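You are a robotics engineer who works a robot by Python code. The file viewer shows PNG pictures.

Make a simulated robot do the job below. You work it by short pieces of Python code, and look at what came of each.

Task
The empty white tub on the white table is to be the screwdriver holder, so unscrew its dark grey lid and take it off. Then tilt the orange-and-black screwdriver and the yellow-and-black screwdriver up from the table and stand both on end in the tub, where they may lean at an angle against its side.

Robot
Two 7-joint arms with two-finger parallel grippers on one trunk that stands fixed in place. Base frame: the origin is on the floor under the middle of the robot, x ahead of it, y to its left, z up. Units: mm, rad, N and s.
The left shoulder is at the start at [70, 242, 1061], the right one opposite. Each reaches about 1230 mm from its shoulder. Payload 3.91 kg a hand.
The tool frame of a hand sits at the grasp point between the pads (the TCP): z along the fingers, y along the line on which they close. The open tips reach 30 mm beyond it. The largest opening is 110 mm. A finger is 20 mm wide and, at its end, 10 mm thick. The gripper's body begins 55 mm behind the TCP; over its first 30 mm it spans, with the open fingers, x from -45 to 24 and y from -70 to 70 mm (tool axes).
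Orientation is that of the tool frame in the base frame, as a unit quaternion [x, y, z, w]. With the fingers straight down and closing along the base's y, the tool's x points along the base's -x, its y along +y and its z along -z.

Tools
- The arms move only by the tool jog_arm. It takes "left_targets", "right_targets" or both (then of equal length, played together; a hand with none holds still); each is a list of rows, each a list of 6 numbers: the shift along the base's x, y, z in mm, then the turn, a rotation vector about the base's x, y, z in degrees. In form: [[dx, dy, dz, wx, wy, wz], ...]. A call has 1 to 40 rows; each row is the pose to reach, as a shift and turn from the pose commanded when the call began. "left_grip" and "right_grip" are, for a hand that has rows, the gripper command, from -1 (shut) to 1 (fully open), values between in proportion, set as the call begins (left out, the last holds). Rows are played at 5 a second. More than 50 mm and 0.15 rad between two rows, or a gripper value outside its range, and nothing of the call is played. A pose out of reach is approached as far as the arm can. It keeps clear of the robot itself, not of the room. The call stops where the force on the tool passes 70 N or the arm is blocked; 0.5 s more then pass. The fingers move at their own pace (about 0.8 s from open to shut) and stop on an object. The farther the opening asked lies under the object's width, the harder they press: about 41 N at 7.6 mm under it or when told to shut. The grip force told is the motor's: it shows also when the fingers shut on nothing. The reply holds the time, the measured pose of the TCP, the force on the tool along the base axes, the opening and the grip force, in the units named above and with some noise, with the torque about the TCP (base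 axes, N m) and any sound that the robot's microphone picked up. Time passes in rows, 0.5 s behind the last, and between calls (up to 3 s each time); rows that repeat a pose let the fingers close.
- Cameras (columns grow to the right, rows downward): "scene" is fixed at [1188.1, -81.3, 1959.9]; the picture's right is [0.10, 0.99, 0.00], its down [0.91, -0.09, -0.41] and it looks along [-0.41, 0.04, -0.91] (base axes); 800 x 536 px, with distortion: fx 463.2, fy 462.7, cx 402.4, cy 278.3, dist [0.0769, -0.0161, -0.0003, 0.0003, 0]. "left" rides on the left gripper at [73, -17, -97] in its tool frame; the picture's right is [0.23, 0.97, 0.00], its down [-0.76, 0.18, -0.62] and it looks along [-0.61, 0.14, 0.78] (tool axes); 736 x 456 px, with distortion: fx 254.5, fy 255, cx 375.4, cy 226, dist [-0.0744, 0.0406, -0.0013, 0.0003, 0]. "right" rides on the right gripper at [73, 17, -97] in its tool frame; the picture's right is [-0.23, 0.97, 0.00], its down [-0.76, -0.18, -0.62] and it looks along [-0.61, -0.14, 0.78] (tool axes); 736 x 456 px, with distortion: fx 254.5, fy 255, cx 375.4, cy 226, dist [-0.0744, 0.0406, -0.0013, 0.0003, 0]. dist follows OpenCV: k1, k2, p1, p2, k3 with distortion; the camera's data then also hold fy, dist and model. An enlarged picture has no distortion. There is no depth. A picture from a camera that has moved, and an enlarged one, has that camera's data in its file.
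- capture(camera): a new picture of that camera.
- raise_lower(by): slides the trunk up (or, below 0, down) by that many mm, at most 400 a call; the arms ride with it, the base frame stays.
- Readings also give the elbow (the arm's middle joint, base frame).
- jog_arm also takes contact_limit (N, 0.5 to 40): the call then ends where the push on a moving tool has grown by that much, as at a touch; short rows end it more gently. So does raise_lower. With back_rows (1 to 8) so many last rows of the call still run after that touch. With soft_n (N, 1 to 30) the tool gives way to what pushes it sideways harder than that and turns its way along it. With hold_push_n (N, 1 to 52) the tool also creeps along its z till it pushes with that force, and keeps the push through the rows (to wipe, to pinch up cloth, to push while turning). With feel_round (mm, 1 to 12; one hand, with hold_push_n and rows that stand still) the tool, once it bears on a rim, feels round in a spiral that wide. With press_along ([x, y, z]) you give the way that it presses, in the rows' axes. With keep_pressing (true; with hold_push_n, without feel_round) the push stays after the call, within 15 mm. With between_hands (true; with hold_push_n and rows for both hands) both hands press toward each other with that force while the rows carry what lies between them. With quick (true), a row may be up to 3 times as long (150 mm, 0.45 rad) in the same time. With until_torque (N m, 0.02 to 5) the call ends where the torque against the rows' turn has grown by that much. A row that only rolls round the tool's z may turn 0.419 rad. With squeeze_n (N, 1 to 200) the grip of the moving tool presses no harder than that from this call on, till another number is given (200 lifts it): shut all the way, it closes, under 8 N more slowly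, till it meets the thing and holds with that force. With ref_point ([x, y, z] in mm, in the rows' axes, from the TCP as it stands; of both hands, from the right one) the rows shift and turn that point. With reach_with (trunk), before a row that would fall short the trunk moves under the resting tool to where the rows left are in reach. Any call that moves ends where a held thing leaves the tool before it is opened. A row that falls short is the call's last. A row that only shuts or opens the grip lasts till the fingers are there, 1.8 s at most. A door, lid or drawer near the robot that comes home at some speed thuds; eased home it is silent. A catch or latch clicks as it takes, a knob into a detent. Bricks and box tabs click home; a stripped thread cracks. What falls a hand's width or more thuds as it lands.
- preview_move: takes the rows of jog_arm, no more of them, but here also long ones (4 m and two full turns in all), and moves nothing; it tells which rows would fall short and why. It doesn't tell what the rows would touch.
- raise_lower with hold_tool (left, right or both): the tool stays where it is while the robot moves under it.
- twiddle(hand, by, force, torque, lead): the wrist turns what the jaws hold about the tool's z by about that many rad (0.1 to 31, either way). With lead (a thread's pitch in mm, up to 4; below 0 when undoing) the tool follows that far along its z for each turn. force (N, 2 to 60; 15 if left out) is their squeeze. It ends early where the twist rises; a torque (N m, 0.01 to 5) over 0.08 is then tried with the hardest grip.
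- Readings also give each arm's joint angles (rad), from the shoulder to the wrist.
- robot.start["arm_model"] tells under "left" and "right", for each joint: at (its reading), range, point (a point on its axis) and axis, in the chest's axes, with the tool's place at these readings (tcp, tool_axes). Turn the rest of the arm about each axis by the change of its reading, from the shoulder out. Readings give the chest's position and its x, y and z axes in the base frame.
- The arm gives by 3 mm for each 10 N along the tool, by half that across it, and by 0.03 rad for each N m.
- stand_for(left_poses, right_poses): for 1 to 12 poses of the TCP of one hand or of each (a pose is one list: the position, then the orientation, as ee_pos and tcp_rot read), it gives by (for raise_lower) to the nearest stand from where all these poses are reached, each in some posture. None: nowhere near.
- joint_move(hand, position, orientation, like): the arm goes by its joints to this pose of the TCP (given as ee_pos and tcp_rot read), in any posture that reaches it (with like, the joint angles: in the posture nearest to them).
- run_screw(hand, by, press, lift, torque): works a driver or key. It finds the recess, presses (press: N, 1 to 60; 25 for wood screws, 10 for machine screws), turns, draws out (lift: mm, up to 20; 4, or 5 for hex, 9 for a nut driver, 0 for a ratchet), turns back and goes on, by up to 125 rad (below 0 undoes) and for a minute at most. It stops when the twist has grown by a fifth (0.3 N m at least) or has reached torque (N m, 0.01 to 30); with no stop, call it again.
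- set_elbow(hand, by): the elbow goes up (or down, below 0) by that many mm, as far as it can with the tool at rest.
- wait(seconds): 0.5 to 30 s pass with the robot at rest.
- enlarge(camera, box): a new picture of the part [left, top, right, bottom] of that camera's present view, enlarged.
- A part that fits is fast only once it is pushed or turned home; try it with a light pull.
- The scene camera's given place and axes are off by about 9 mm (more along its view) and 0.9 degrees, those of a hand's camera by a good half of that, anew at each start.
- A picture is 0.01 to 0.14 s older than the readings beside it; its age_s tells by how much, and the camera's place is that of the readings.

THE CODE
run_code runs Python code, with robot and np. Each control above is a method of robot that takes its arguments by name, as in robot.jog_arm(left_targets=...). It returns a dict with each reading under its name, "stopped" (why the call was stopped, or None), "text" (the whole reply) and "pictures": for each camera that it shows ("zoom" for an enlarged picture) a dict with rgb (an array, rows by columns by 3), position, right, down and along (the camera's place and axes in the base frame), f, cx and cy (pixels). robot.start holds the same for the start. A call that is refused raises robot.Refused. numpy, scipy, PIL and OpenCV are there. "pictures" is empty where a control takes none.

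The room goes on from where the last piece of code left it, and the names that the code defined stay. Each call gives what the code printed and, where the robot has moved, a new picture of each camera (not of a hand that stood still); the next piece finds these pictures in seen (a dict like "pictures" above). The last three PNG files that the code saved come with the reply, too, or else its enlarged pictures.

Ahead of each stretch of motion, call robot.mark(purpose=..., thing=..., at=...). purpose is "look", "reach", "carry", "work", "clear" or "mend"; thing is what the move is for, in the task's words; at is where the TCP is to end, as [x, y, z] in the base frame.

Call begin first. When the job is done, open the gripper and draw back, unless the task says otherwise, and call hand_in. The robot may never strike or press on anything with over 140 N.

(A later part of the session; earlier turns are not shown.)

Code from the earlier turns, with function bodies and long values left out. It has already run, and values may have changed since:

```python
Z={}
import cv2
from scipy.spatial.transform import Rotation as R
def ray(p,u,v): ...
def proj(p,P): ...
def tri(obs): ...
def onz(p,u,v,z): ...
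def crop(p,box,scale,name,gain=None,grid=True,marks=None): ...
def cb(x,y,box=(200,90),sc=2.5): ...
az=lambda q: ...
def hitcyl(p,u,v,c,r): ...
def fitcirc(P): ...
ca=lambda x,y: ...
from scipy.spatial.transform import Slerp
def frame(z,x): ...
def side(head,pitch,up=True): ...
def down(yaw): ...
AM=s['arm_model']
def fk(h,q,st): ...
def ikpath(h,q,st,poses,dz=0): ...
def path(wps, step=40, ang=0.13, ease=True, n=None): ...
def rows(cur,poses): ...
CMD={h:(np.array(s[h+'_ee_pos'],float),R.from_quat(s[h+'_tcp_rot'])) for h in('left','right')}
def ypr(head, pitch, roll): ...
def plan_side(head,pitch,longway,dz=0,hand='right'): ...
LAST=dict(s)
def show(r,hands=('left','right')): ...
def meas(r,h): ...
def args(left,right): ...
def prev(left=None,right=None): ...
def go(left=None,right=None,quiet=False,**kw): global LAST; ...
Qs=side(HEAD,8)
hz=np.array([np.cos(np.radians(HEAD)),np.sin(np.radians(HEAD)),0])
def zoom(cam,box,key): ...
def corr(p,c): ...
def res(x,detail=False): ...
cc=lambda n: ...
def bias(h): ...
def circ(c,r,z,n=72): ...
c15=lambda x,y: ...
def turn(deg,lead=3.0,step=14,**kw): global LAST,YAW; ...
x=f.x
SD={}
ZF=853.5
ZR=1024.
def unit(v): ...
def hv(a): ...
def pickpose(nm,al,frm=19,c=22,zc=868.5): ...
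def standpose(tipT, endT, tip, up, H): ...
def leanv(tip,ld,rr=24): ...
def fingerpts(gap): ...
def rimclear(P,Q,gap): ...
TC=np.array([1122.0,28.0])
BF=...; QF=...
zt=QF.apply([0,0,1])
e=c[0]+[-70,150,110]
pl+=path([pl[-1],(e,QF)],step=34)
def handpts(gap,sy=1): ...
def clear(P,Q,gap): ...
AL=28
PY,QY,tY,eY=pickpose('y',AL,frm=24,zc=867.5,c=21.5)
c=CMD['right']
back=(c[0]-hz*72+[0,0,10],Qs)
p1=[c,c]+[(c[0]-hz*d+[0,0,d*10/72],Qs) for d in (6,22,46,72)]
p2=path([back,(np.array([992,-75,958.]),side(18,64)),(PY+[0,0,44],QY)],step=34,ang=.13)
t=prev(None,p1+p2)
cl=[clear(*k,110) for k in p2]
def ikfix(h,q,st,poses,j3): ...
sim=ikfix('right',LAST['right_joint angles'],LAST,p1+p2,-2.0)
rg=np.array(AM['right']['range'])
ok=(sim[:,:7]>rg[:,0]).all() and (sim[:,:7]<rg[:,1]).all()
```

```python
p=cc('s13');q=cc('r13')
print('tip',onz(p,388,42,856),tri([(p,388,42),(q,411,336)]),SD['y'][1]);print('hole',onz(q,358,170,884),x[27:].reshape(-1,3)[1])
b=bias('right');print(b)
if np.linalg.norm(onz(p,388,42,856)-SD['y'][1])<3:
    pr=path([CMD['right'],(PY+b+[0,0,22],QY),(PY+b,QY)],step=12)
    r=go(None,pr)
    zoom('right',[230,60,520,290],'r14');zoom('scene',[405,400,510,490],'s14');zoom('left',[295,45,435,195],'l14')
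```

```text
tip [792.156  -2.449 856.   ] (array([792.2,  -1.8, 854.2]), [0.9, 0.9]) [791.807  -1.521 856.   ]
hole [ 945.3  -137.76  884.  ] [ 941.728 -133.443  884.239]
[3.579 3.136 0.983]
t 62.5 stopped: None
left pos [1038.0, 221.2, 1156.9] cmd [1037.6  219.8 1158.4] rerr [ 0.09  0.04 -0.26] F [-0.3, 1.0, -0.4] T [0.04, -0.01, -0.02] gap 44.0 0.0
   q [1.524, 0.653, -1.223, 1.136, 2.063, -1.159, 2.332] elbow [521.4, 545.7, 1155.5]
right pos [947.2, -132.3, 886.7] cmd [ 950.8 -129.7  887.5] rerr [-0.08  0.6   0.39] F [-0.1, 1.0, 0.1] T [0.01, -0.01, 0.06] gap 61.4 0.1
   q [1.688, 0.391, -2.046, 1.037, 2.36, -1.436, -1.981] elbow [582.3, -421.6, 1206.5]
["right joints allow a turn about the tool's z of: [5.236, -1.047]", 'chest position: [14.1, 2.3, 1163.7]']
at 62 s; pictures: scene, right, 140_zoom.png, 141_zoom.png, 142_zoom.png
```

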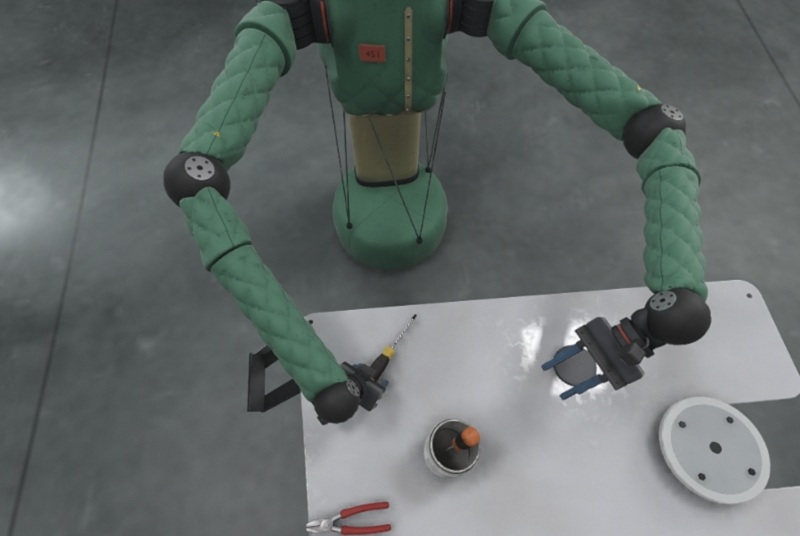

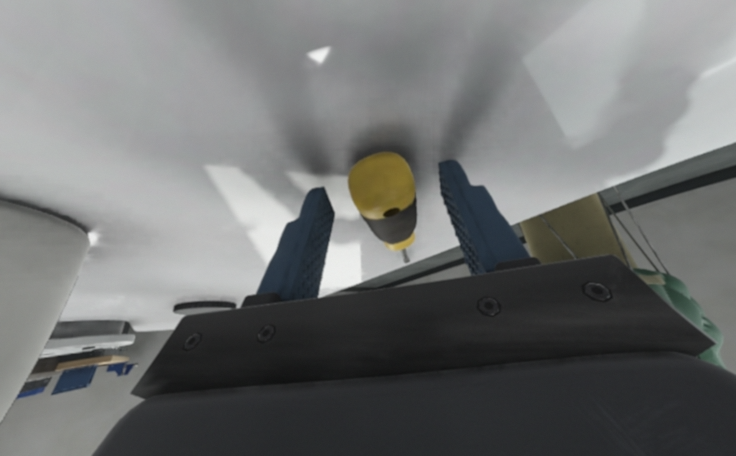

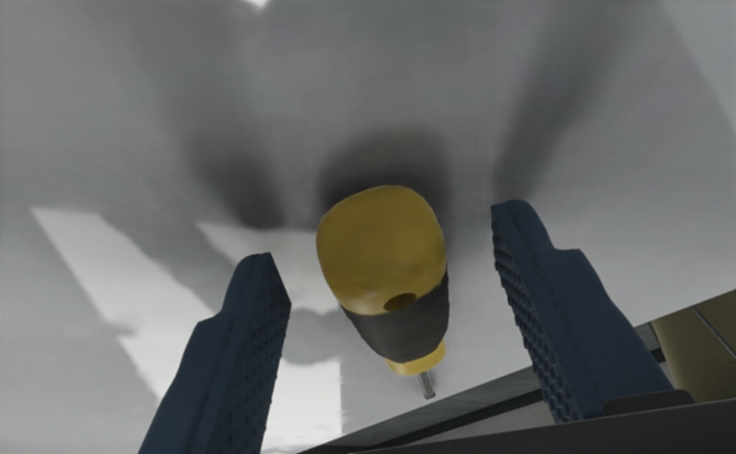

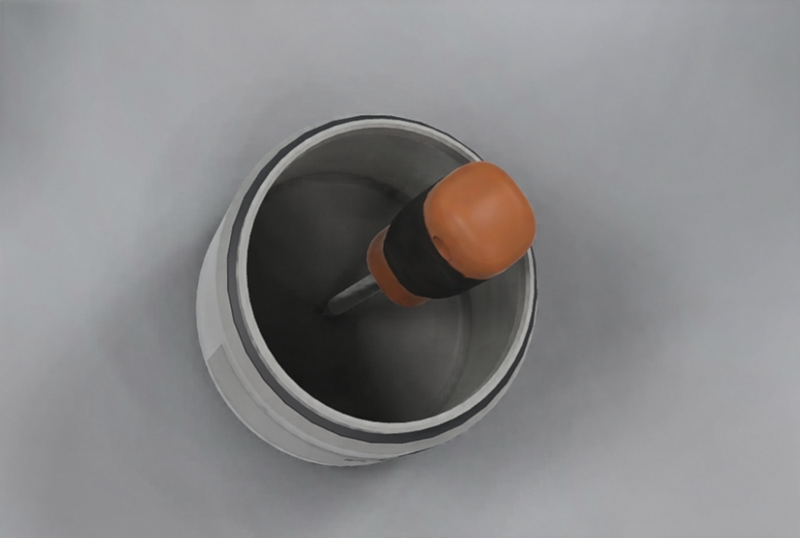

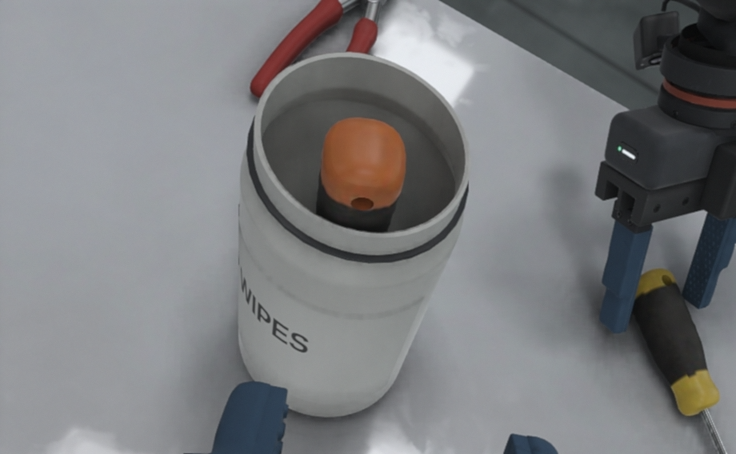

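```python
p=cc('s14');q=cc('l14')
fc=fitcirc([onz(p,*k,1024) for k in [(375,127),(247,265),(392,422),(524,275),(285,168),(485,380),(290,378)]]);print(fc);TC=fc[0][:2]
Ot=onz(p,323,312,854);Oe=onz(p,487,213,1055);print(Ot-np.r_[TC,0],Oe-np.r_[TC,0],tri([(p,487,213),(q,364,150)]))
print('hole',tri([(cc('r13'),358,170),(cc('r14'),400,302)]),tri([(q,660,280),(cc('r14'),400,302)]))
r=go(None,[(CMD['right'][0]-hv(139.8)*2+[0,0,-.7],QY)],right_grip=-1)
P,Q=meas(r,'right');tY=Q.inv().apply(SD['y'][1]-P);eY=Q.inv().apply(SD['y'][0]+[0,0,1.5]-P);print(tY,eY)
def rod(t,e,Ls):
    L=np.linalg.norm(e-t);ss=np.linspace(0,L-8,60);u=(e-t)/L
    return t+ss[:,None]*u,np.interp(ss,[0,Ls-1,Ls,Ls+25,Ls+55,L],[3.5,3.5,14.5,14,18,18])
OP,OR=rod(Ot,Oe,101)
def rodclear(P,Q):
    A,ra=rod(P+Q.apply(tY),P+Q.apply(eY),108)
    return round(float((np.linalg.norm(A[:,None]-OP,axis=2)-ra[:,None]-OR).min()),1)
def fingclear(P,Q,gap):
    W=P+Q.apply(fingerpts(gap));return round(float((np.linalg.norm(W[:,None]-OP,axis=2)-OR).min()),1)
HR=30
for ld in (230,240,250,260):
    for off in ((10,2),(14,0),(16,-5),(14,-12)):
        tip=np.r_[TC+off,ZF];up=leanv(tip,ld,22);F=standpose(tY,eY,tip,up,HR)
        print(ld,off,'lean',np.degrees(np.arccos(up[2])).round(),np.degrees(np.arctan2(up[1],up[0])).round()%360,'rod',rodclear(*F),min(rodclear(F[0]+[0,0,d],F[1]) for d in range(0,220,10)),'fing',fingclear(*F,43),'rim',rimclear(*F,43))
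```

```text
(array([1121.824,   27.275,   43.751]), np.float64(0.28399157028278665))
[ -0.833  -5.044 854.   ] [ -11.076   30.218 1055.   ] (array([1109.7,   57.9, 1050.7]), [0.7, 0.7])
hole (array([ 944.3, -136.8,  882.8]), [0.1, 0.1]) (array([ 943. , -133.1,  879.5]), [2.3, 2.3])
t 63.3 stopped: None
left pos [1037.7, 221.3, 1157.3] cmd [1037.6  219.8 1158.4] rerr [ 0.09  0.04 -0.26] F [-0.2, 0.7, 1.0] T [0.0, -0.02, -0.01] gap 44.0 0.1
   q [1.524, 0.653, -1.223, 1.136, 2.063, -1.159, 2.332] elbow [521.4, 545.7, 1155.5]
right pos [947.6, -133.5, 886.4] cmd [ 952.3 -131.   886.8] rerr [-0.23  0.42  0.05] F [-1.0, -0.5, -0.4] T [-0.05, 0.0, 0.04] gap 32.4 40.6
   q [1.684, 0.391, -2.042, 1.031, 2.354, -1.438, -1.981] elbow [580.1, -418.4, 1206.3]
["right joints allow a turn about the tool's z of: [5.236, -1.047]", 'chest position: [13.9, 2.2, 1163.7]']
[-165.638   -0.645  123.198] [19.592 -0.334  8.676]
230 (10, 2) lean 10.0 218.0 rod -5.3 -5.3 fing 1.4 rim (np.float64(7.7), np.float64(7.7))
230 (14, 0) lean 11.0 211.0 rod -4.5 -4.5 fing 1.3 rim (np.float64(8.1), np.float64(8.1))
230 (16, -5) lean 11.0 201.0 rod -2.7 -2.7 fing 0.8 rim (np.float64(9.1), np.float64(7.3))
230 (14, -12) lean 10.0 190.0 rod -0.2 -0.2 fing -0.2 rim (np.float64(10.7), np.float64(7.0))
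240 (10, 2) lean 10.0 225.0 rod -3.7 -3.7 fing 2.0 rim (np.float64(7.2), np.float64(7.2))
240 (14, 0) lean 10.0 217.0 rod -2.9 -2.9 fing 1.7 rim (np.float64(7.6), np.float64(7.6))
240 (16, -5) lean 10.0 207.0 rod -1.0 -1.0 fing 1.0 rim (np.float64(8.8), np.float64(8.2))
240 (14, -12) lean 9.0 196.0 rod 1.4 1.4 fing -0.1 rim (np.float64(10.3), np.float64(8.0))
250 (10, 2) lean 10.0 232.0 rod -2.4 -2.4 fing 2.8 rim (np.float64(7.0), np.float64(6.8))
250 (14, 0) lean 10.0 224.0 rod -1.4 -1.4 fing 2.4 rim (np.float64(7.5), np.float64(7.3))
250 (16, -5) lean 9.0 214.0 rod 0.5 0.5 fing 1.6 rim (np.float64(8.6), np.float64(8.6))
250 (14, -12) lean 8.0 202.0 rod 2.9 2.9 fing 0.4 rim (np.float64(10.1), np.float64(8.9))
260 (10, 2) lean 9.0 240.0 rod -1.2 -1.2 fing 3.6 rim (np.float64(6.8), np.float64(6.5))
260 (14, 0) lean 9.0 231.0 rod -0.2 -0.2 fing 3.2 rim (np.float64(7.3), np.float64(7.1))
260 (16, -5) lean 9.0 220.0 rod 1.8 1.8 fing 2.3 rim (np.float64(8.5), np.float64(8.4))
260 (14, -12) lean 7.0 208.0 rod 4.1 4.1 fing 1.1 rim (np.float64(10.0), np.float64(9.8))
at 63 s; pictures: scene, right
```

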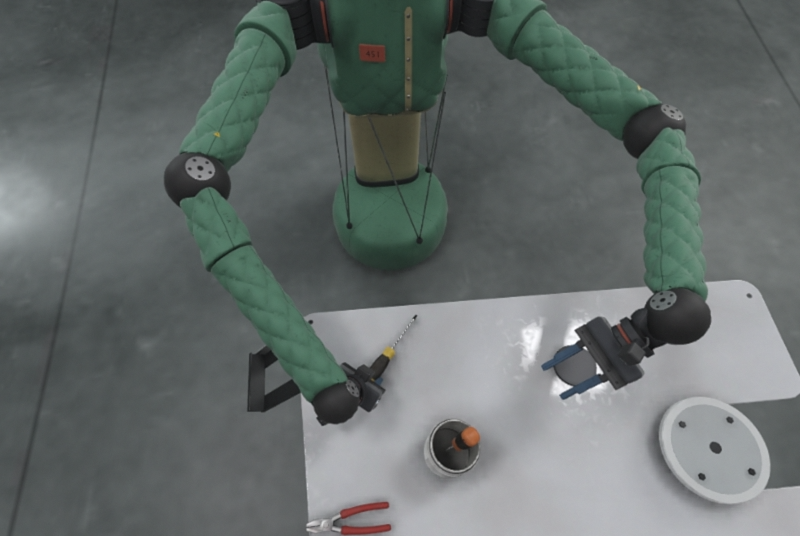

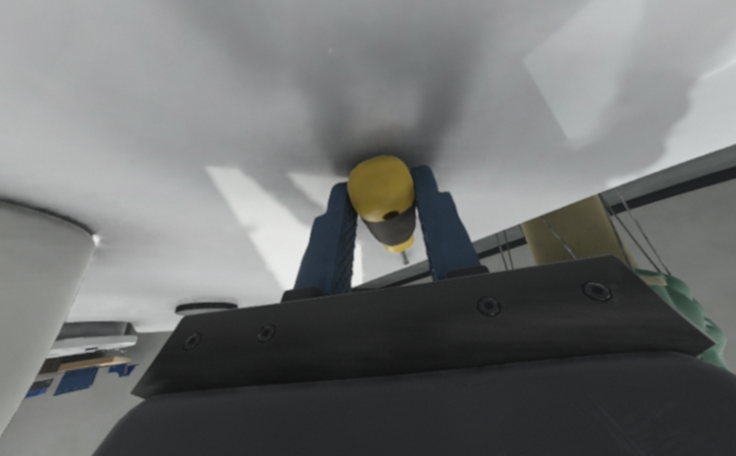

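```python
HR=33;cand=[]
for ld in range(230,301,10):
    for ox in range(-24,25,4):
        for oy in range(-20,9,4):
            tip=np.r_[TC+[ox,oy],ZF];up=leanv(tip,ld,23);F=standpose(tY,eY,tip,up,HR)
            lean=np.degrees(np.arccos(up[2]));df=(np.degrees(np.arctan2(up[1],up[0]))-ld+180)%360-180
            if lean>5.5 and abs(df)<42: cand.append((min(rodclear(*F),fingclear(*F,43)),ld,ox,oy,round(lean,1),round(df),rodclear(*F),fingclear(*F,43),rimclear(*F,43)[0]))
print(np.array(sorted(cand)[::-1][:14]))
ld=270;tip=np.r_[TC+[12,-7],ZF];up=leanv(tip,ld,23);F=standpose(tY,eY,tip,up,HR)
U=standpose(tY,eY,np.r_[TC+[12,-16],ZR+28],up,HR)
g=Slerp([0,1],R.concatenate([QY,U[1]]));c=CMD['right'][0];b=bias('right')
pr=path([CMD['right'],(c+[0,0,45],g(.04)),(np.array([985,-115,1120.]),g(.5)),(np.array([1070,-55,1255.]),g(.87)),(U[0]+[3,1,0],U[1])],step=34,ang=.11)
for P,Q in pr: print(P.round(),(P+Q.apply(tY)).round(),round(np.linalg.norm((P+Q.apply(tY))[:2]-TC)),clear(P,Q,33))
pd=path([pr[-1],F],step=30)
print(len(pr),prev(None,pr+pd));print(ikfix('right',LAST['right_joint angles'],LAST,pr+pd,-2.0)[::2])
```

```text
[[  4.2 280.   12.   -8.    5.6 -39.    4.8   4.2   9.1]
 [  4.  290.   12.   -4.    6.1 -33.    4.    4.1   8.4]
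 [  4.  270.   12.   -8.    6.4 -39.    4.1   4.    9.2]
 [  3.4 290.   16.    0.    7.7 -41.    3.4   4.1   7.7]
 [  3.4 280.   12.   -4.    6.8 -33.    3.4   4.7   8.3]
 [  3.1 300.   12.    0.    6.7 -31.    3.1   3.5   7.8]
 [  3.1 270.   16.   -4.    8.3 -40.    3.1   4.4   8.3]
 [  3.1 260.   12.   -8.    7.2 -38.    3.1   3.4   9.3]
 [  3.  300.   -8.  -12.    7.   38.    3.    3.2   7.2]
 [  3.  300.  -12.  -12.    8.3  41.    3.    3.2   6.3]
 [  3.  290.   -8.  -12.    6.2  39.    3.    3.9   7.5]
 [  2.7 290.   12.    0.    7.4 -31.    2.7   4.3   7.5]
 [  2.7 280.   16.    0.    8.6 -38.    2.7   4.9   7.5]
 [  2.7 270.   12.   -4.    7.5 -32.    2.7   4.6   8.3]]
[ 952. -131.  905.] [796.  -1. 870.] 327 (106, 873)
[ 952. -131.  938.] [794.  -7. 892.] 330 (107, 905)
[ 953. -131.  965.] [794. -15. 904.] 331 (106, 931)
[ 956. -130.  991.] [797. -23. 913.] 329 (105, 956)
[ 959. -128. 1015.] [803. -30. 922.] 324 (106, 979)
[ 963. -126. 1038.] [812. -37. 929.] 317 (114, 1002)
[ 968. -124. 1059.] [824. -43. 936.] 306 (126, 1023)
[ 974. -121. 1081.] [838. -48. 943.] 294 (122, 1044)
[ 980. -118. 1102.] [854. -53. 952.] 279 (117, 1065)
[ 986. -114. 1124.] [873. -57. 962.] 263 (117, 1086)
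[ 995. -109. 1150.] [895. -58. 977.] 242 (122, 1112)
[1007. -102. 1178.] [921. -57. 995.] 217 (134, 1140)
[1020.  -93. 1205.] [ 951.  -53. 1014.] 189 (145, 1169)
[1035.  -82. 1229.] [ 983.  -46. 1032.] 157 (158, 1194)
[1051.  -70. 1246.] [1016.  -38. 1045.] 124 (168, 1214)
[1066.  -58. 1255.] [1049.  -28. 1051.] 91 (172, 1224)
[1082.  -44. 1255.] [1083.  -15. 1051.] 57 (170, 1227)
[1099.  -26. 1255.] [1119.    3. 1051.] 25 (171, 1230)
[1108.  -17. 1254.] [1137.   12. 1052.] 21 (171, 1231)
19 every row is in reach
[[   1.684    0.381   -2.022    1.004    2.336   -1.446   -1.997  588.319 -411.396 1203.901    0.   ]
 [   1.767    0.426   -2.       1.116    2.245   -1.382   -2.029  575.204 -434.154 1245.442    0.   ]
 [   1.844    0.459   -2.       1.209    2.15    -1.28    -2.094  561.206 -450.349 1282.063    0.   ]
 [   1.907    0.481   -2.       1.276    2.057   -1.175   -2.166  548.302 -461.47  1310.808    0.   ]
 [   1.959    0.498   -2.       1.326    1.968   -1.062   -2.243  536.494 -469.692 1334.017    0.   ]
 [   2.006    0.504   -2.       1.35     1.894   -0.947   -2.33   526.636 -472.944 1354.83     0.   ]
 [   2.044    0.482   -2.       1.32     1.855   -0.83    -2.448  523.546 -461.978 1374.158    0.   ]
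 [   2.054    0.445   -2.       1.262    1.835   -0.69    -2.586  528.42  -443.357 1382.291    0.   ]
 [   2.023    0.406   -2.       1.207    1.805   -0.515   -2.725  541.576 -423.99  1371.373    0.   ]
 [   1.985    0.36    -2.       1.139    1.829   -0.378   -2.872  556.357 -400.185 1356.686    0.   ]
 [   1.937    0.371   -2.       1.173    1.702   -0.336   -2.773  563.357 -406.032 1332.639    0.   ]
 [   1.869    0.379   -2.       1.2      1.514   -0.288   -2.627  572.48  -410.159 1298.374    0.   ]
 [   1.796    0.38    -2.       1.209    1.308   -0.247   -2.462  580.855 -410.354 1261.852    0.   ]]
at 63 s; pictures: scene
```

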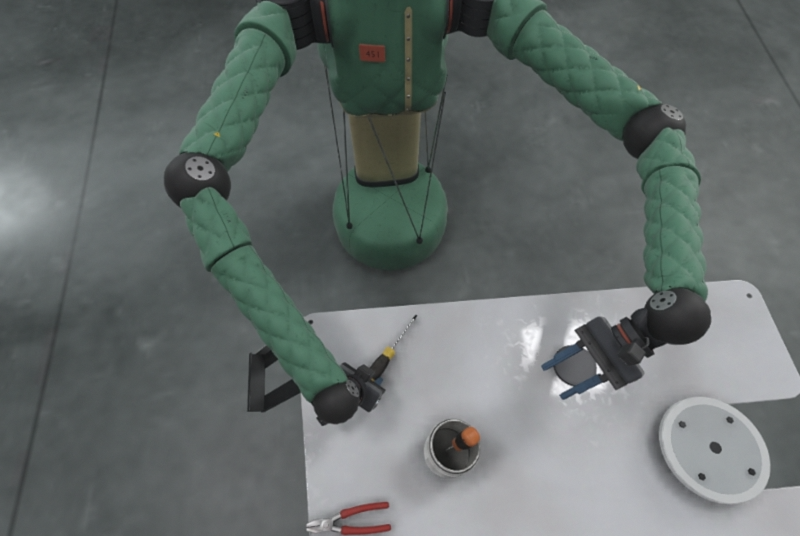

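```python
HR=31
F=standpose(tY,eY,tip,up,HR);U=standpose(tY,eY,np.r_[TC+[11,-14],ZR+28],up,HR)
g=Slerp([0,1],R.concatenate([QY,U[1]]));c=CMD['right'][0]
pr=path([CMD['right'],(c+[0,0,45],g(.04)),(np.array([985,-115,1120.]),g(.5)),(np.array([1070,-55,1255.]),g(.87)),(U[0]+[3,1,0],U[1])],step=34,ang=.11)
t=prev(None,pr+path([pr[-1],F],step=30));print(t)
if t.startswith('every'):
    robot.mark(purpose='carry',thing='yellow-and-black screwdriver',at=F[0].tolist())
    r=go(None,pr)
    zoom('scene',[385,380,515,490],'s15');zoom('left',[290,40,560,260],'l15');zoom('right',[260,80,520,290],'r15')
```

```text
every row is in reach
t 67.6 stopped: None
left pos [1037.8, 221.0, 1157.2] cmd [1037.6  219.8 1158.4] rerr [ 0.09  0.04 -0.26] F [1.0, 0.0, -0.9] T [-0.02, 0.01, 0.01] gap 44.0 0.0
   q [1.525, 0.653, -1.223, 1.136, 2.061, -1.159, 2.334] elbow [521.4, 545.7, 1155.5]
right pos [1103.5, -17.5, 1253.9] cmd [1106.5  -14.2 1254.3] rerr [-0.22  0.18 -0.43] F [-0.4, -0.3, -1.8] T [-0.04, 0.03, -0.05] gap 32.6 40.9
   q [1.963, 0.396, -1.908, 1.201, 1.578, -0.447, -2.665] elbow [548.4, -420.3, 1349.1]
["right joints allow a turn about the tool's z of: [6.283, -0.175]", 'chest position: [14.0, 2.6, 1163.4]']
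at 68 s; pictures: scene, right, 150_zoom.png, 151_zoom.png, 152_zoom.png
```

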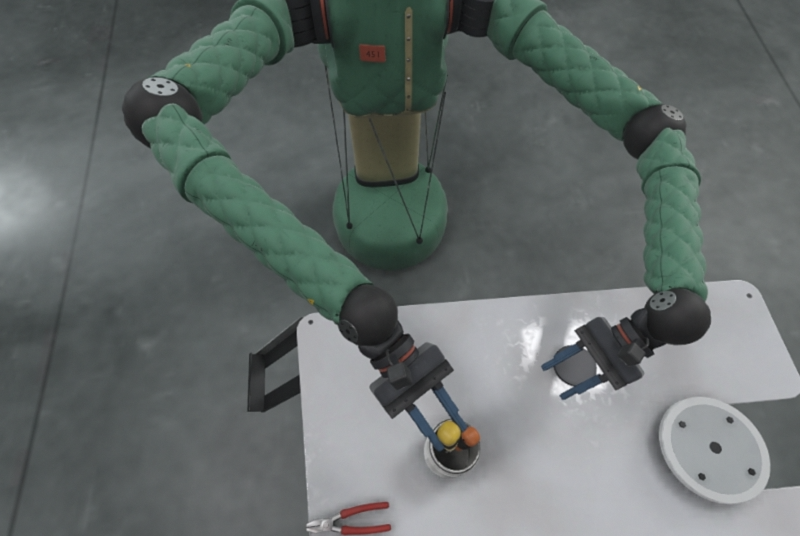

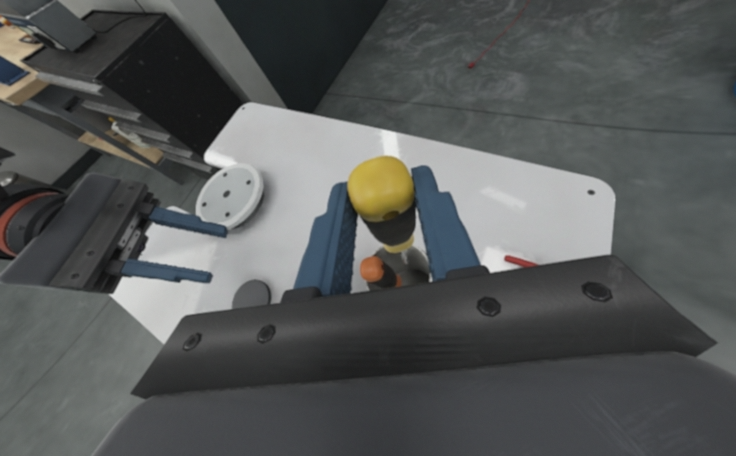

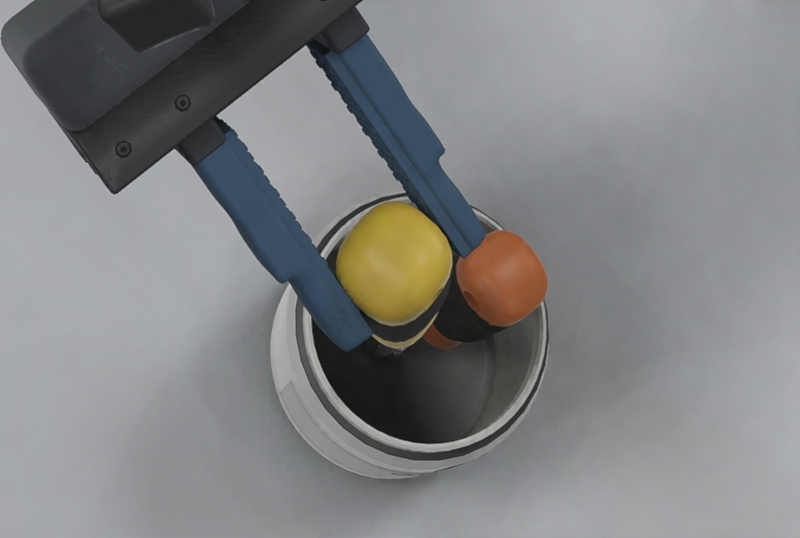

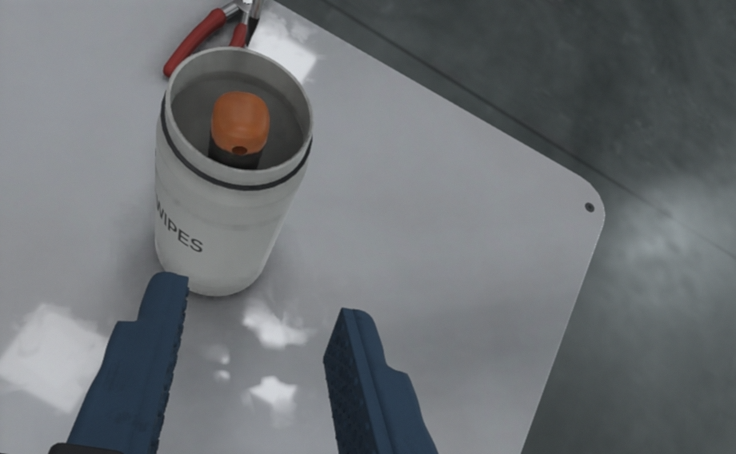

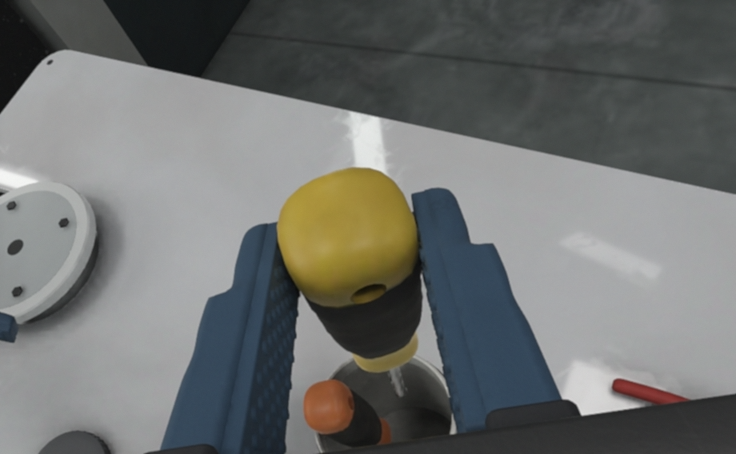

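```python
zoom('left',[320,0,420,100],'l15b')
P,Q=meas(LAST,'right');W=P+Q.apply([tY,eY])
for n in ('s15','l15b','r15'): print(n,proj(cc(n),W))
crop(Z['s15'],[290,170,500,400],4,'a.png',gain=(0,160),marks=proj(cc('s15'),W))
crop(Z['l15b'],[200,0,540,400],2.4,'b.png',marks=proj(cc('l15b'),W[:1]))
crop(Z['r15'],[340,330,460,430],7,'c.png',gain=(0,160),marks=proj(cc('r15'),W))
```

```text
s15 [[390.972 348.913]
 [385.417 244.6  ]]
l15b [[  346.837   258.888]
 [  999.924 -1960.966]]
r15 [[406.354 398.606]
 [329.593 225.895]]
at 68 s; pictures: a.png, b.png, c.png
```

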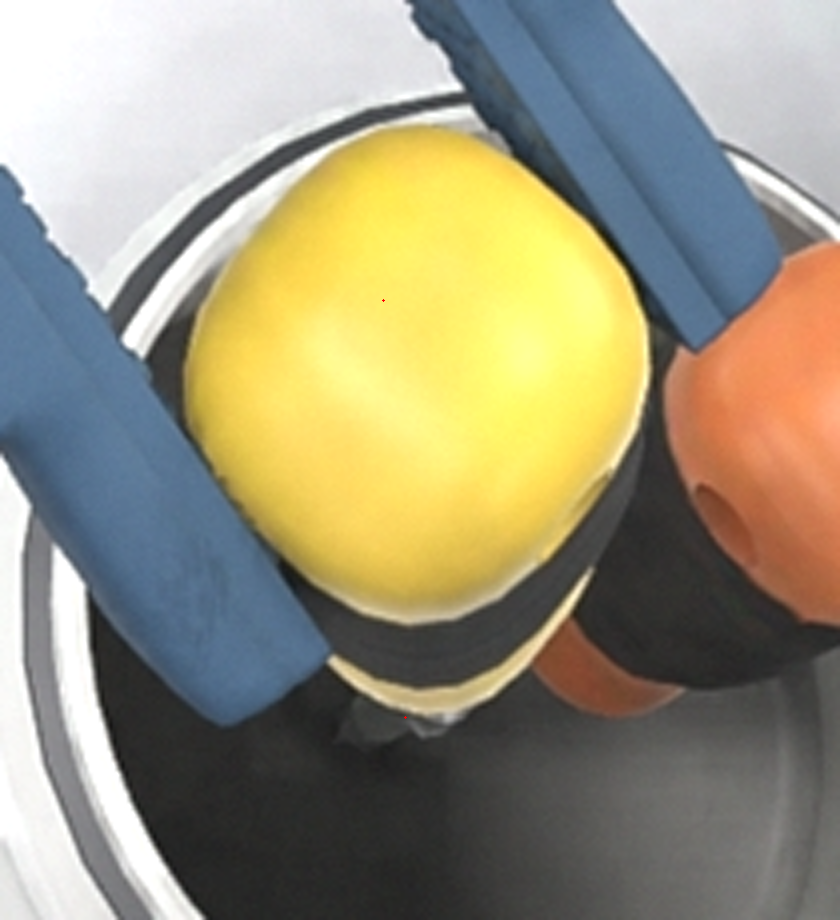

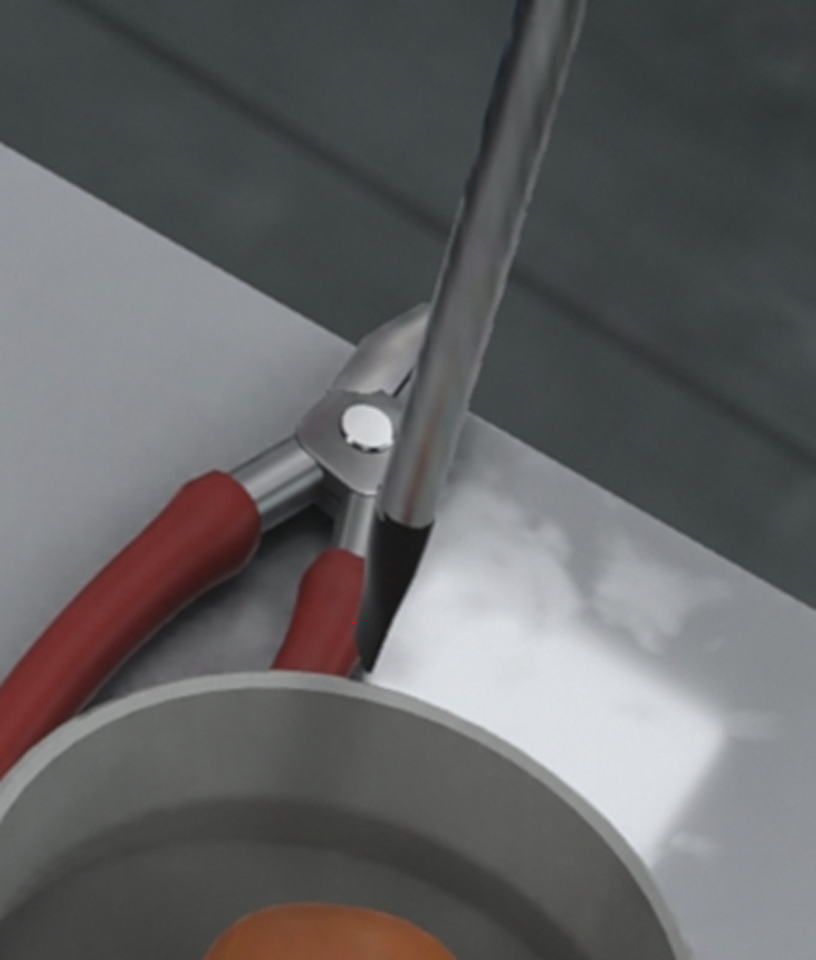

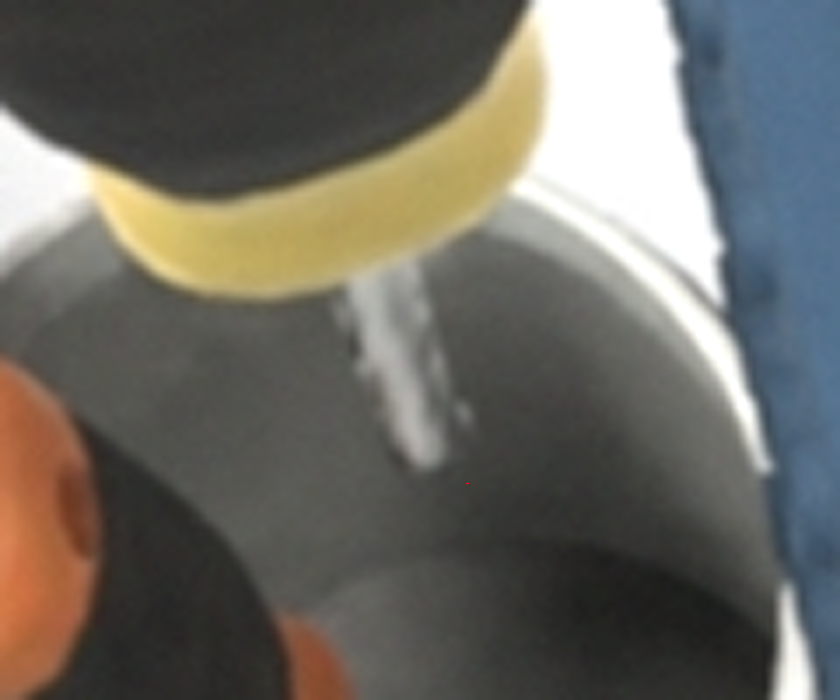

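```python
tp,er=tri([(cc('s15'),392.5,351),(cc('l15b'),351.5,273)]);print(tp,er,W[0])
tY=Q.inv().apply(tp-P);eY=Q.inv().apply(onz(cc('s15'),391,251,W[1,2])-P);print(tY,eY)
up=leanv(tip,270,22);F=standpose(tY,eY,tip,up,HR);print(F[0],rodclear(*F),fingclear(*F,43),rimclear(*F,43))
b=bias('right')*[1,.6,0]
pr=path([CMD['right'],(F[0]+b+[1,-2,110],F[1]),(F[0]+b+[0,0,14],F[1])],step=22)
print([rodclear(k[0]-b,k[1]) for k in pr])
t=prev(None,pr);print(t)
if t.startswith('every'):
    r=go(None,pr)
    zoom('scene',[385,380,515,490],'s16');zoom('left',[290,10,470,190],'l16');zoom('right',[260,80,520,290],'r16')
```

```text
[1131.7   10.3 1048.1] [1.4, 1.4] [1132.359    9.984 1051.352]
[-168.762   -1.118  124.257] [20.619 -0.504 10.816]
[1102.543   -8.562 1058.711] 2.6 4.8 (np.float64(12.1), np.float64(11.9))
[23.7, 18.5, 16.2, 13.1, 10.7, 10.7, 8.6, 7.1, 5.3]
every row is in reach
t 69.9 stopped: None
left pos [1037.6, 221.4, 1157.4] cmd [1037.6  219.8 1158.4] rerr [ 0.09  0.04 -0.26] F [-0.6, -0.4, 0.5] T [0.04, 0.02, 0.01] gap 44.0 0.1
   q [1.525, 0.653, -1.223, 1.136, 2.061, -1.159, 2.334] elbow [519.4, 544.1, 1156.4]
right pos [1101.8, -8.7, 1074.7] cmd [1105.6   -6.6 1072.7] rerr [-0.28  0.31 -0.32] F [-0.9, 0.3, -0.9] T [-0.04, 0.04, -0.03] gap 32.6 41.3
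   q [1.792, 0.405, -1.951, 1.267, 1.091, -0.318, -2.264] elbow [571.2, -422.7, 1263.6]
["right joints allow a turn about the tool's z of: [6.283, -3.142]", 'chest position: [14.4, 1.4, 1162.4]']
at 70 s; pictures: scene, right, 157_zoom.png, 158_zoom.png, 159_zoom.png
```

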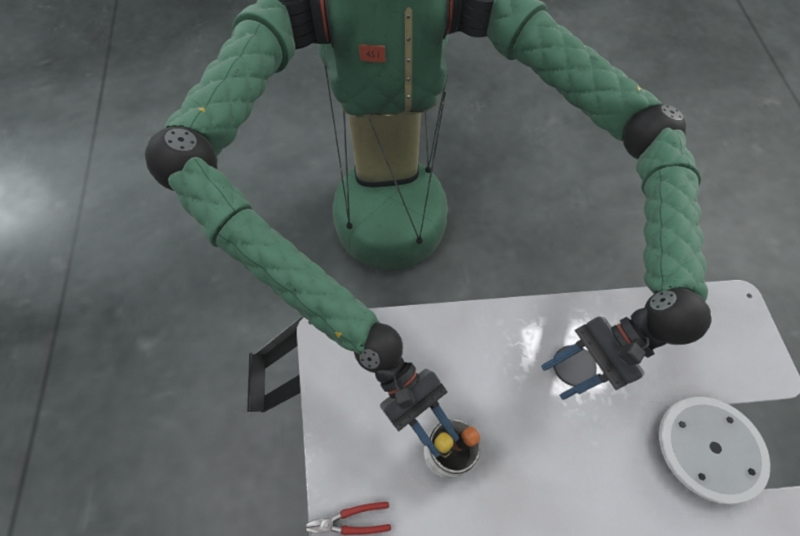

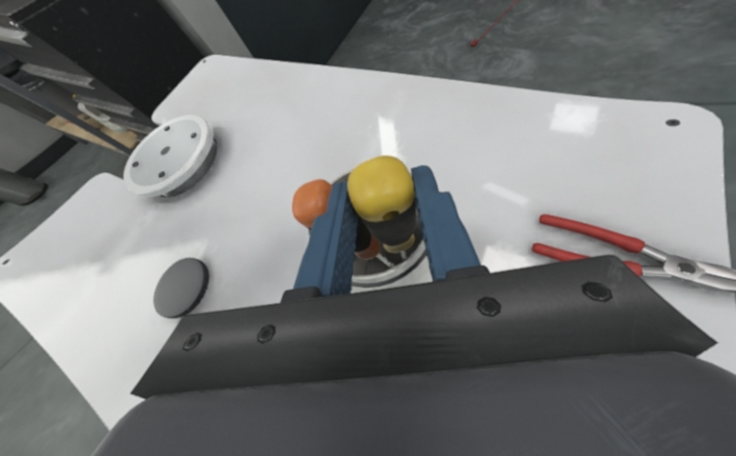

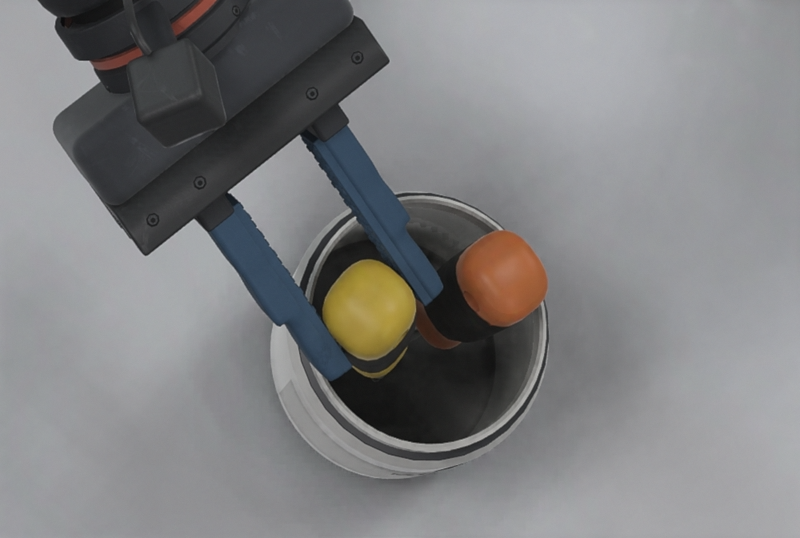

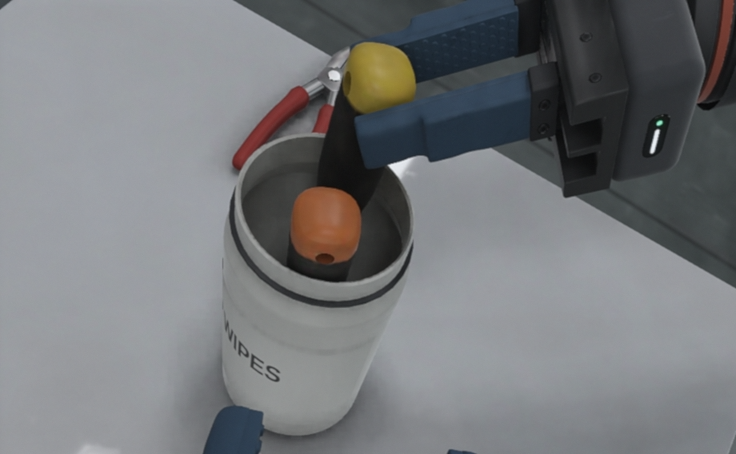

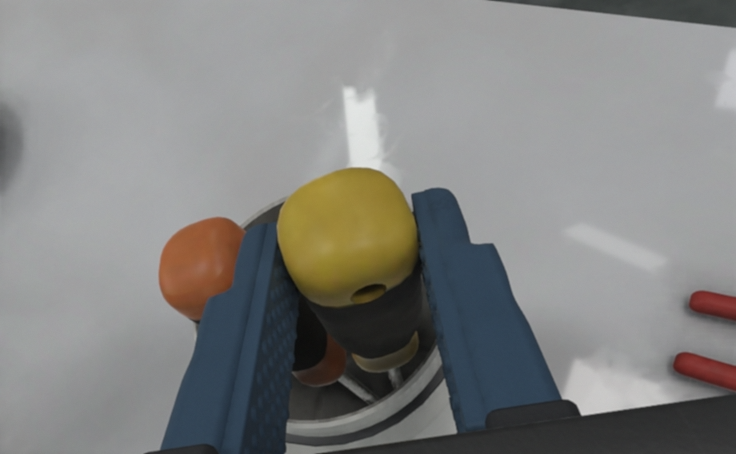

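```python
c=CMD['right'];QF=c[1];BF=bias('right')
r=go(None,[(c[0]+np.array([.7,-.5,0])*min(1,d/10)-[0,0,d],c[1]) for d in (4,8,11,13,14.5,15.5,16.5,17.5,18.5,19.5,20.5,21.5,22.5,23.5)],contact_limit=2)
zoom('scene',[385,380,515,490],'s17');zoom('left',[290,10,470,190],'l17')
```

```text
t 72.5 stopped: stopped in row 11 (right hand): the force on the tool changed by as much as was asked; the commanded pose now lies on the row's line, as far along as the tool got
left pos [1038.6, 220.9, 1158.0] cmd [1037.6  219.8 1158.4] rerr [ 0.09  0.04 -0.26] F [0.4, -0.1, 0.3] T [0.01, 0.0, -0.01] gap 44.0 0.1
   q [1.524, 0.653, -1.223, 1.138, 2.061, -1.159, 2.334] elbow [519.4, 544.1, 1156.4]
right pos [1103.1, -10.5, 1056.5] cmd [1103.1  -10.5 1056.5] rerr [0. 0. 0.] F [-0.1, 0.9, -1.0] T [-0.01, 0.04, 0.01] gap 32.6 41.0
   q [1.765, 0.408, -1.939, 1.265, 1.047, -0.316, -2.244] elbow [572.2, -427.4, 1247.9]
["right joints allow a turn about the tool's z of: [6.283, -2.967]", 'chest position: [14.4, 1.4, 1162.4]', "stopped in row 11 (right hand): the force on the tool changed by as much as was asked; the commanded pose now lies on the row's line, as far along as the tool got"]
at 72 s; pictures: scene, right, 162_zoom.png, 163_zoom.png
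```

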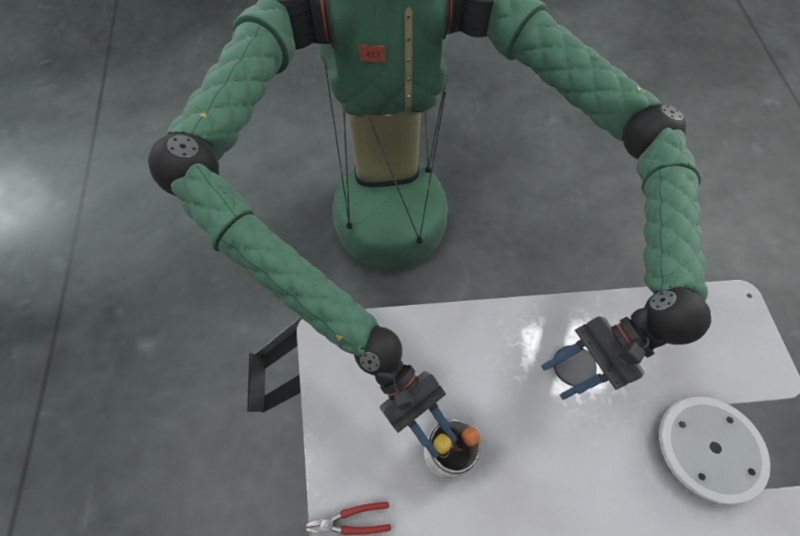

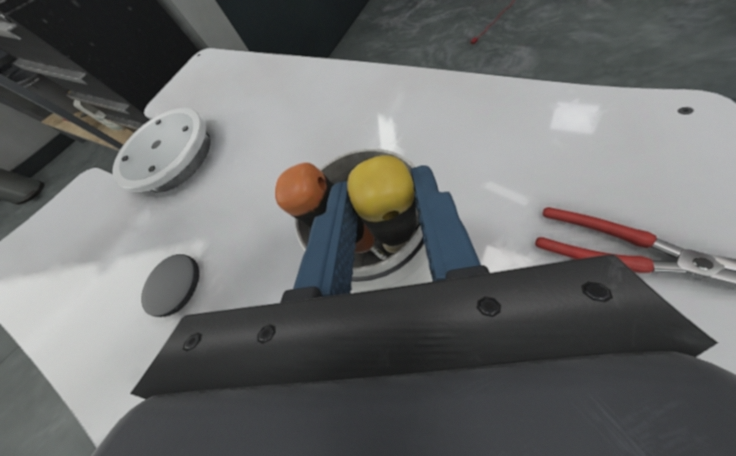

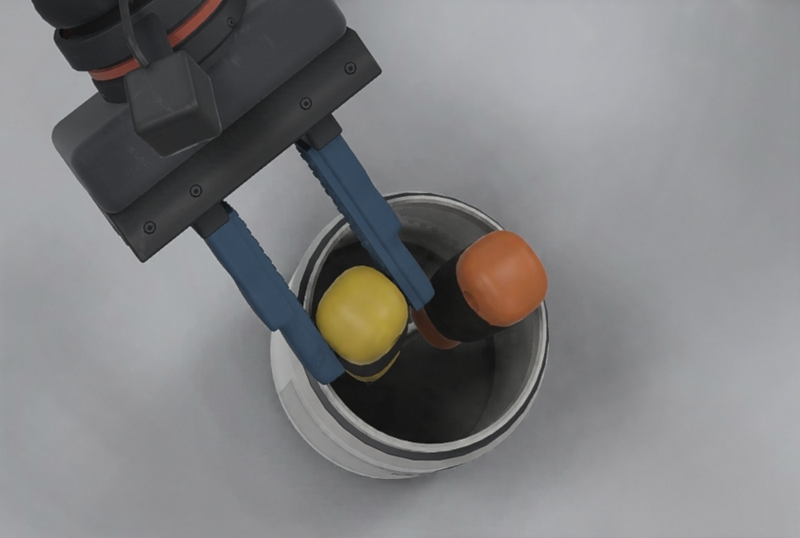

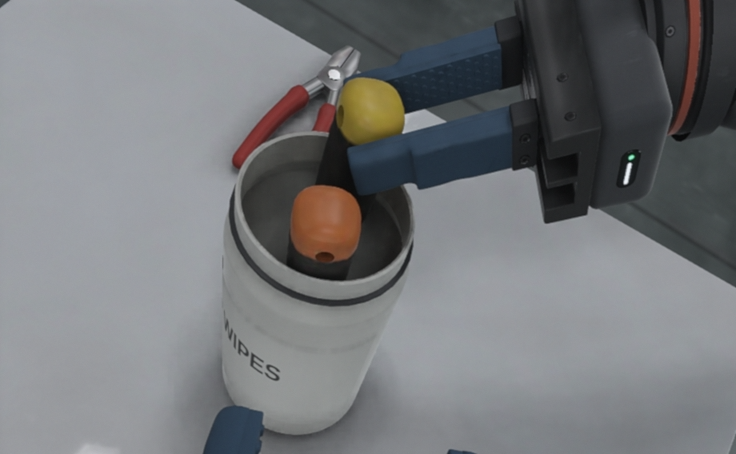

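```python
CMD['right']=(meas(LAST,'right')[0]+BF,QF)
c=CMD['right'];zt=QF.apply([0,0,1])
e=c[0]+[-115,-125,100]
robot.mark(purpose='clear',thing='yellow-and-black screwdriver',at=e.tolist())
pr=[c,c,c]+[(c[0]-zt*d+[0,0,d*.3],QF) for d in (4,14,30,50)]
pr+=path([pr[-1],(e,QF)],step=34)
t=prev(None,pr);print(t)
if t.startswith('every'):
    r=go(None,pr,right_grip=-0.2)
    zoom('scene',[385,380,515,490],'s18')
    r=robot.wait(seconds=2);LAST=r;show(r)
    zoom('scene',[385,380,515,490],'s19');zoom('left',[290,10,470,190],'l19');zoom('right',[230,20,480,230],'r19')
    print('change',np.abs(cv2.GaussianBlur(Z['s18']['rgb'],(0,0),2).astype(float)-cv2.GaussianBlur(Z['s19']['rgb'],(0,0),2)).max())
```

```text
every row is in reach
t 75.7 stopped: None
left pos [1037.8, 218.7, 1157.0] cmd [1037.6  219.8 1158.4] rerr [ 0.09  0.04 -0.26] F [-0.2, 0.0, -0.1] T [0.01, 0.02, -0.02] gap 44.0 0.2
   q [1.522, 0.649, -1.222, 1.131, 2.061, -1.161, 2.33] elbow [522.3, 543.4, 1152.9]
right pos [987.9, -138.4, 1155.8] cmd [ 991.9 -133.4 1154.5] rerr [-0.36  0.45 -0.47] F [0.0, 0.9, -1.0] T [0.01, 0.02, 0.02] gap 44.3 0.1
   q [1.955, 0.726, -1.963, 1.648, 1.105, -0.401, -2.279] elbow [472.5, -576.5, 1312.5]
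["right joints allow a turn about the tool's z of: [6.283, -2.269]", 'chest position: [13.1, 0.7, 1162.9]']
t 77.7 stopped: None
left pos [1037.7, 220.0, 1156.4] cmd [1037.6  219.8 1158.4] rerr [ 0.09  0.04 -0.26] F [0.9, 0.7, 0.0] T [-0.02, -0.01, 0.01] gap 44.0 0.0
   q [1.522, 0.649, -1.222, 1.133, 2.061, -1.161, 2.33] elbow [523.0, 543.1, 1156.4]
right pos [985.9, -137.8, 1156.6] cmd [ 991.9 -133.4 1154.5] rerr [-0.36 -0.14 -0.44] F [0.6, 0.1, 0.8] T [0.03, 0.0, -0.01] gap 44.3 0.0
   q [1.95, 0.728, -1.957, 1.651, 1.084, -0.403, -2.269] elbow [470.7, -578.2, 1308.4]
['chest position: [12.9, 0.6, 1162.9]']
change 3.0
at 78 s; pictures: scene, right, 169_zoom.png, 170_zoom.png, 171_zoom.png
```

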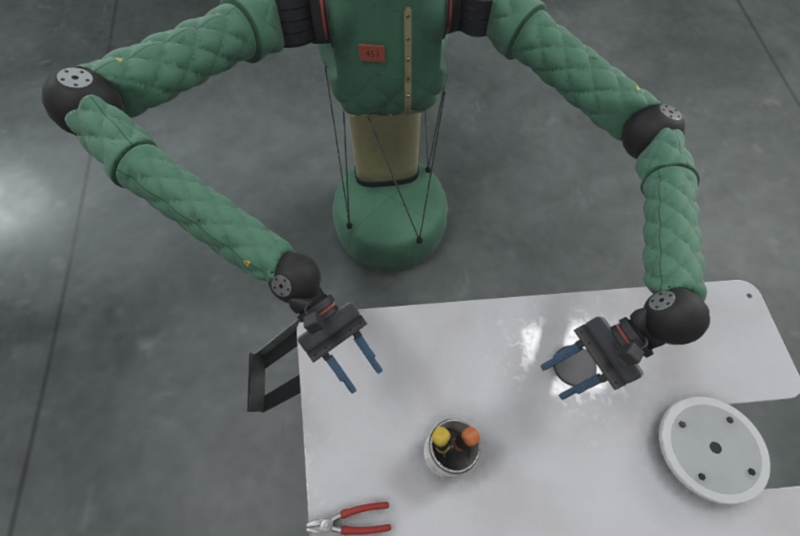

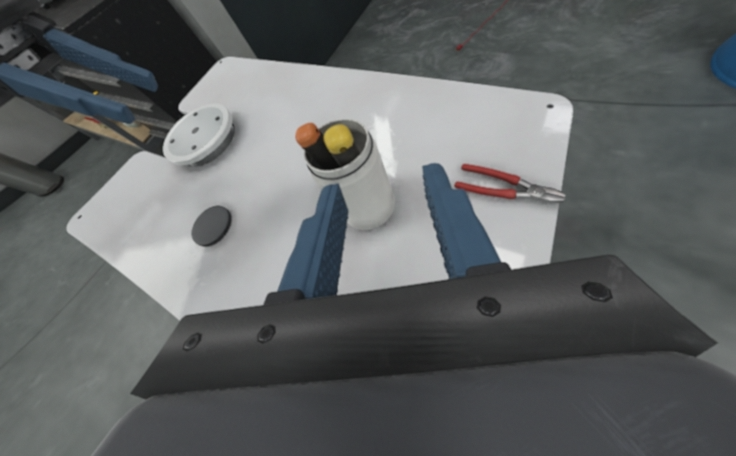

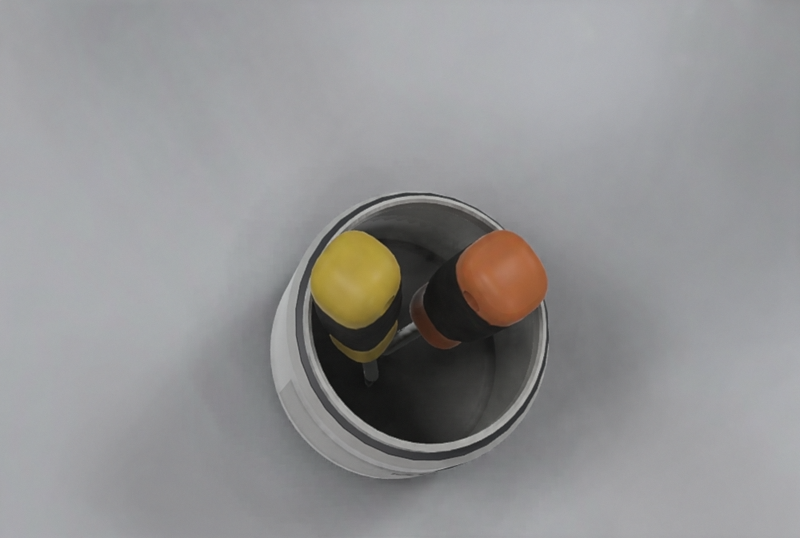

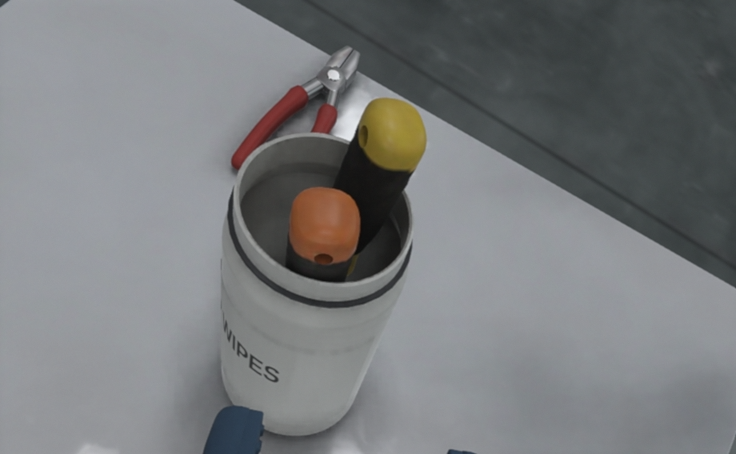

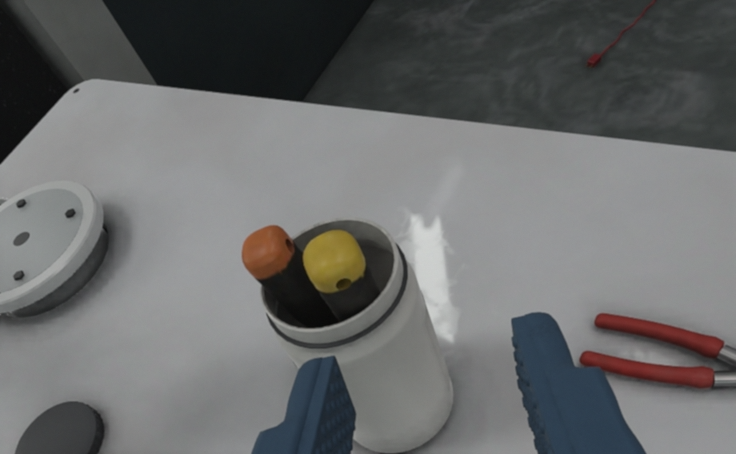

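Request:
hand_in()

```text
Handed in.
```

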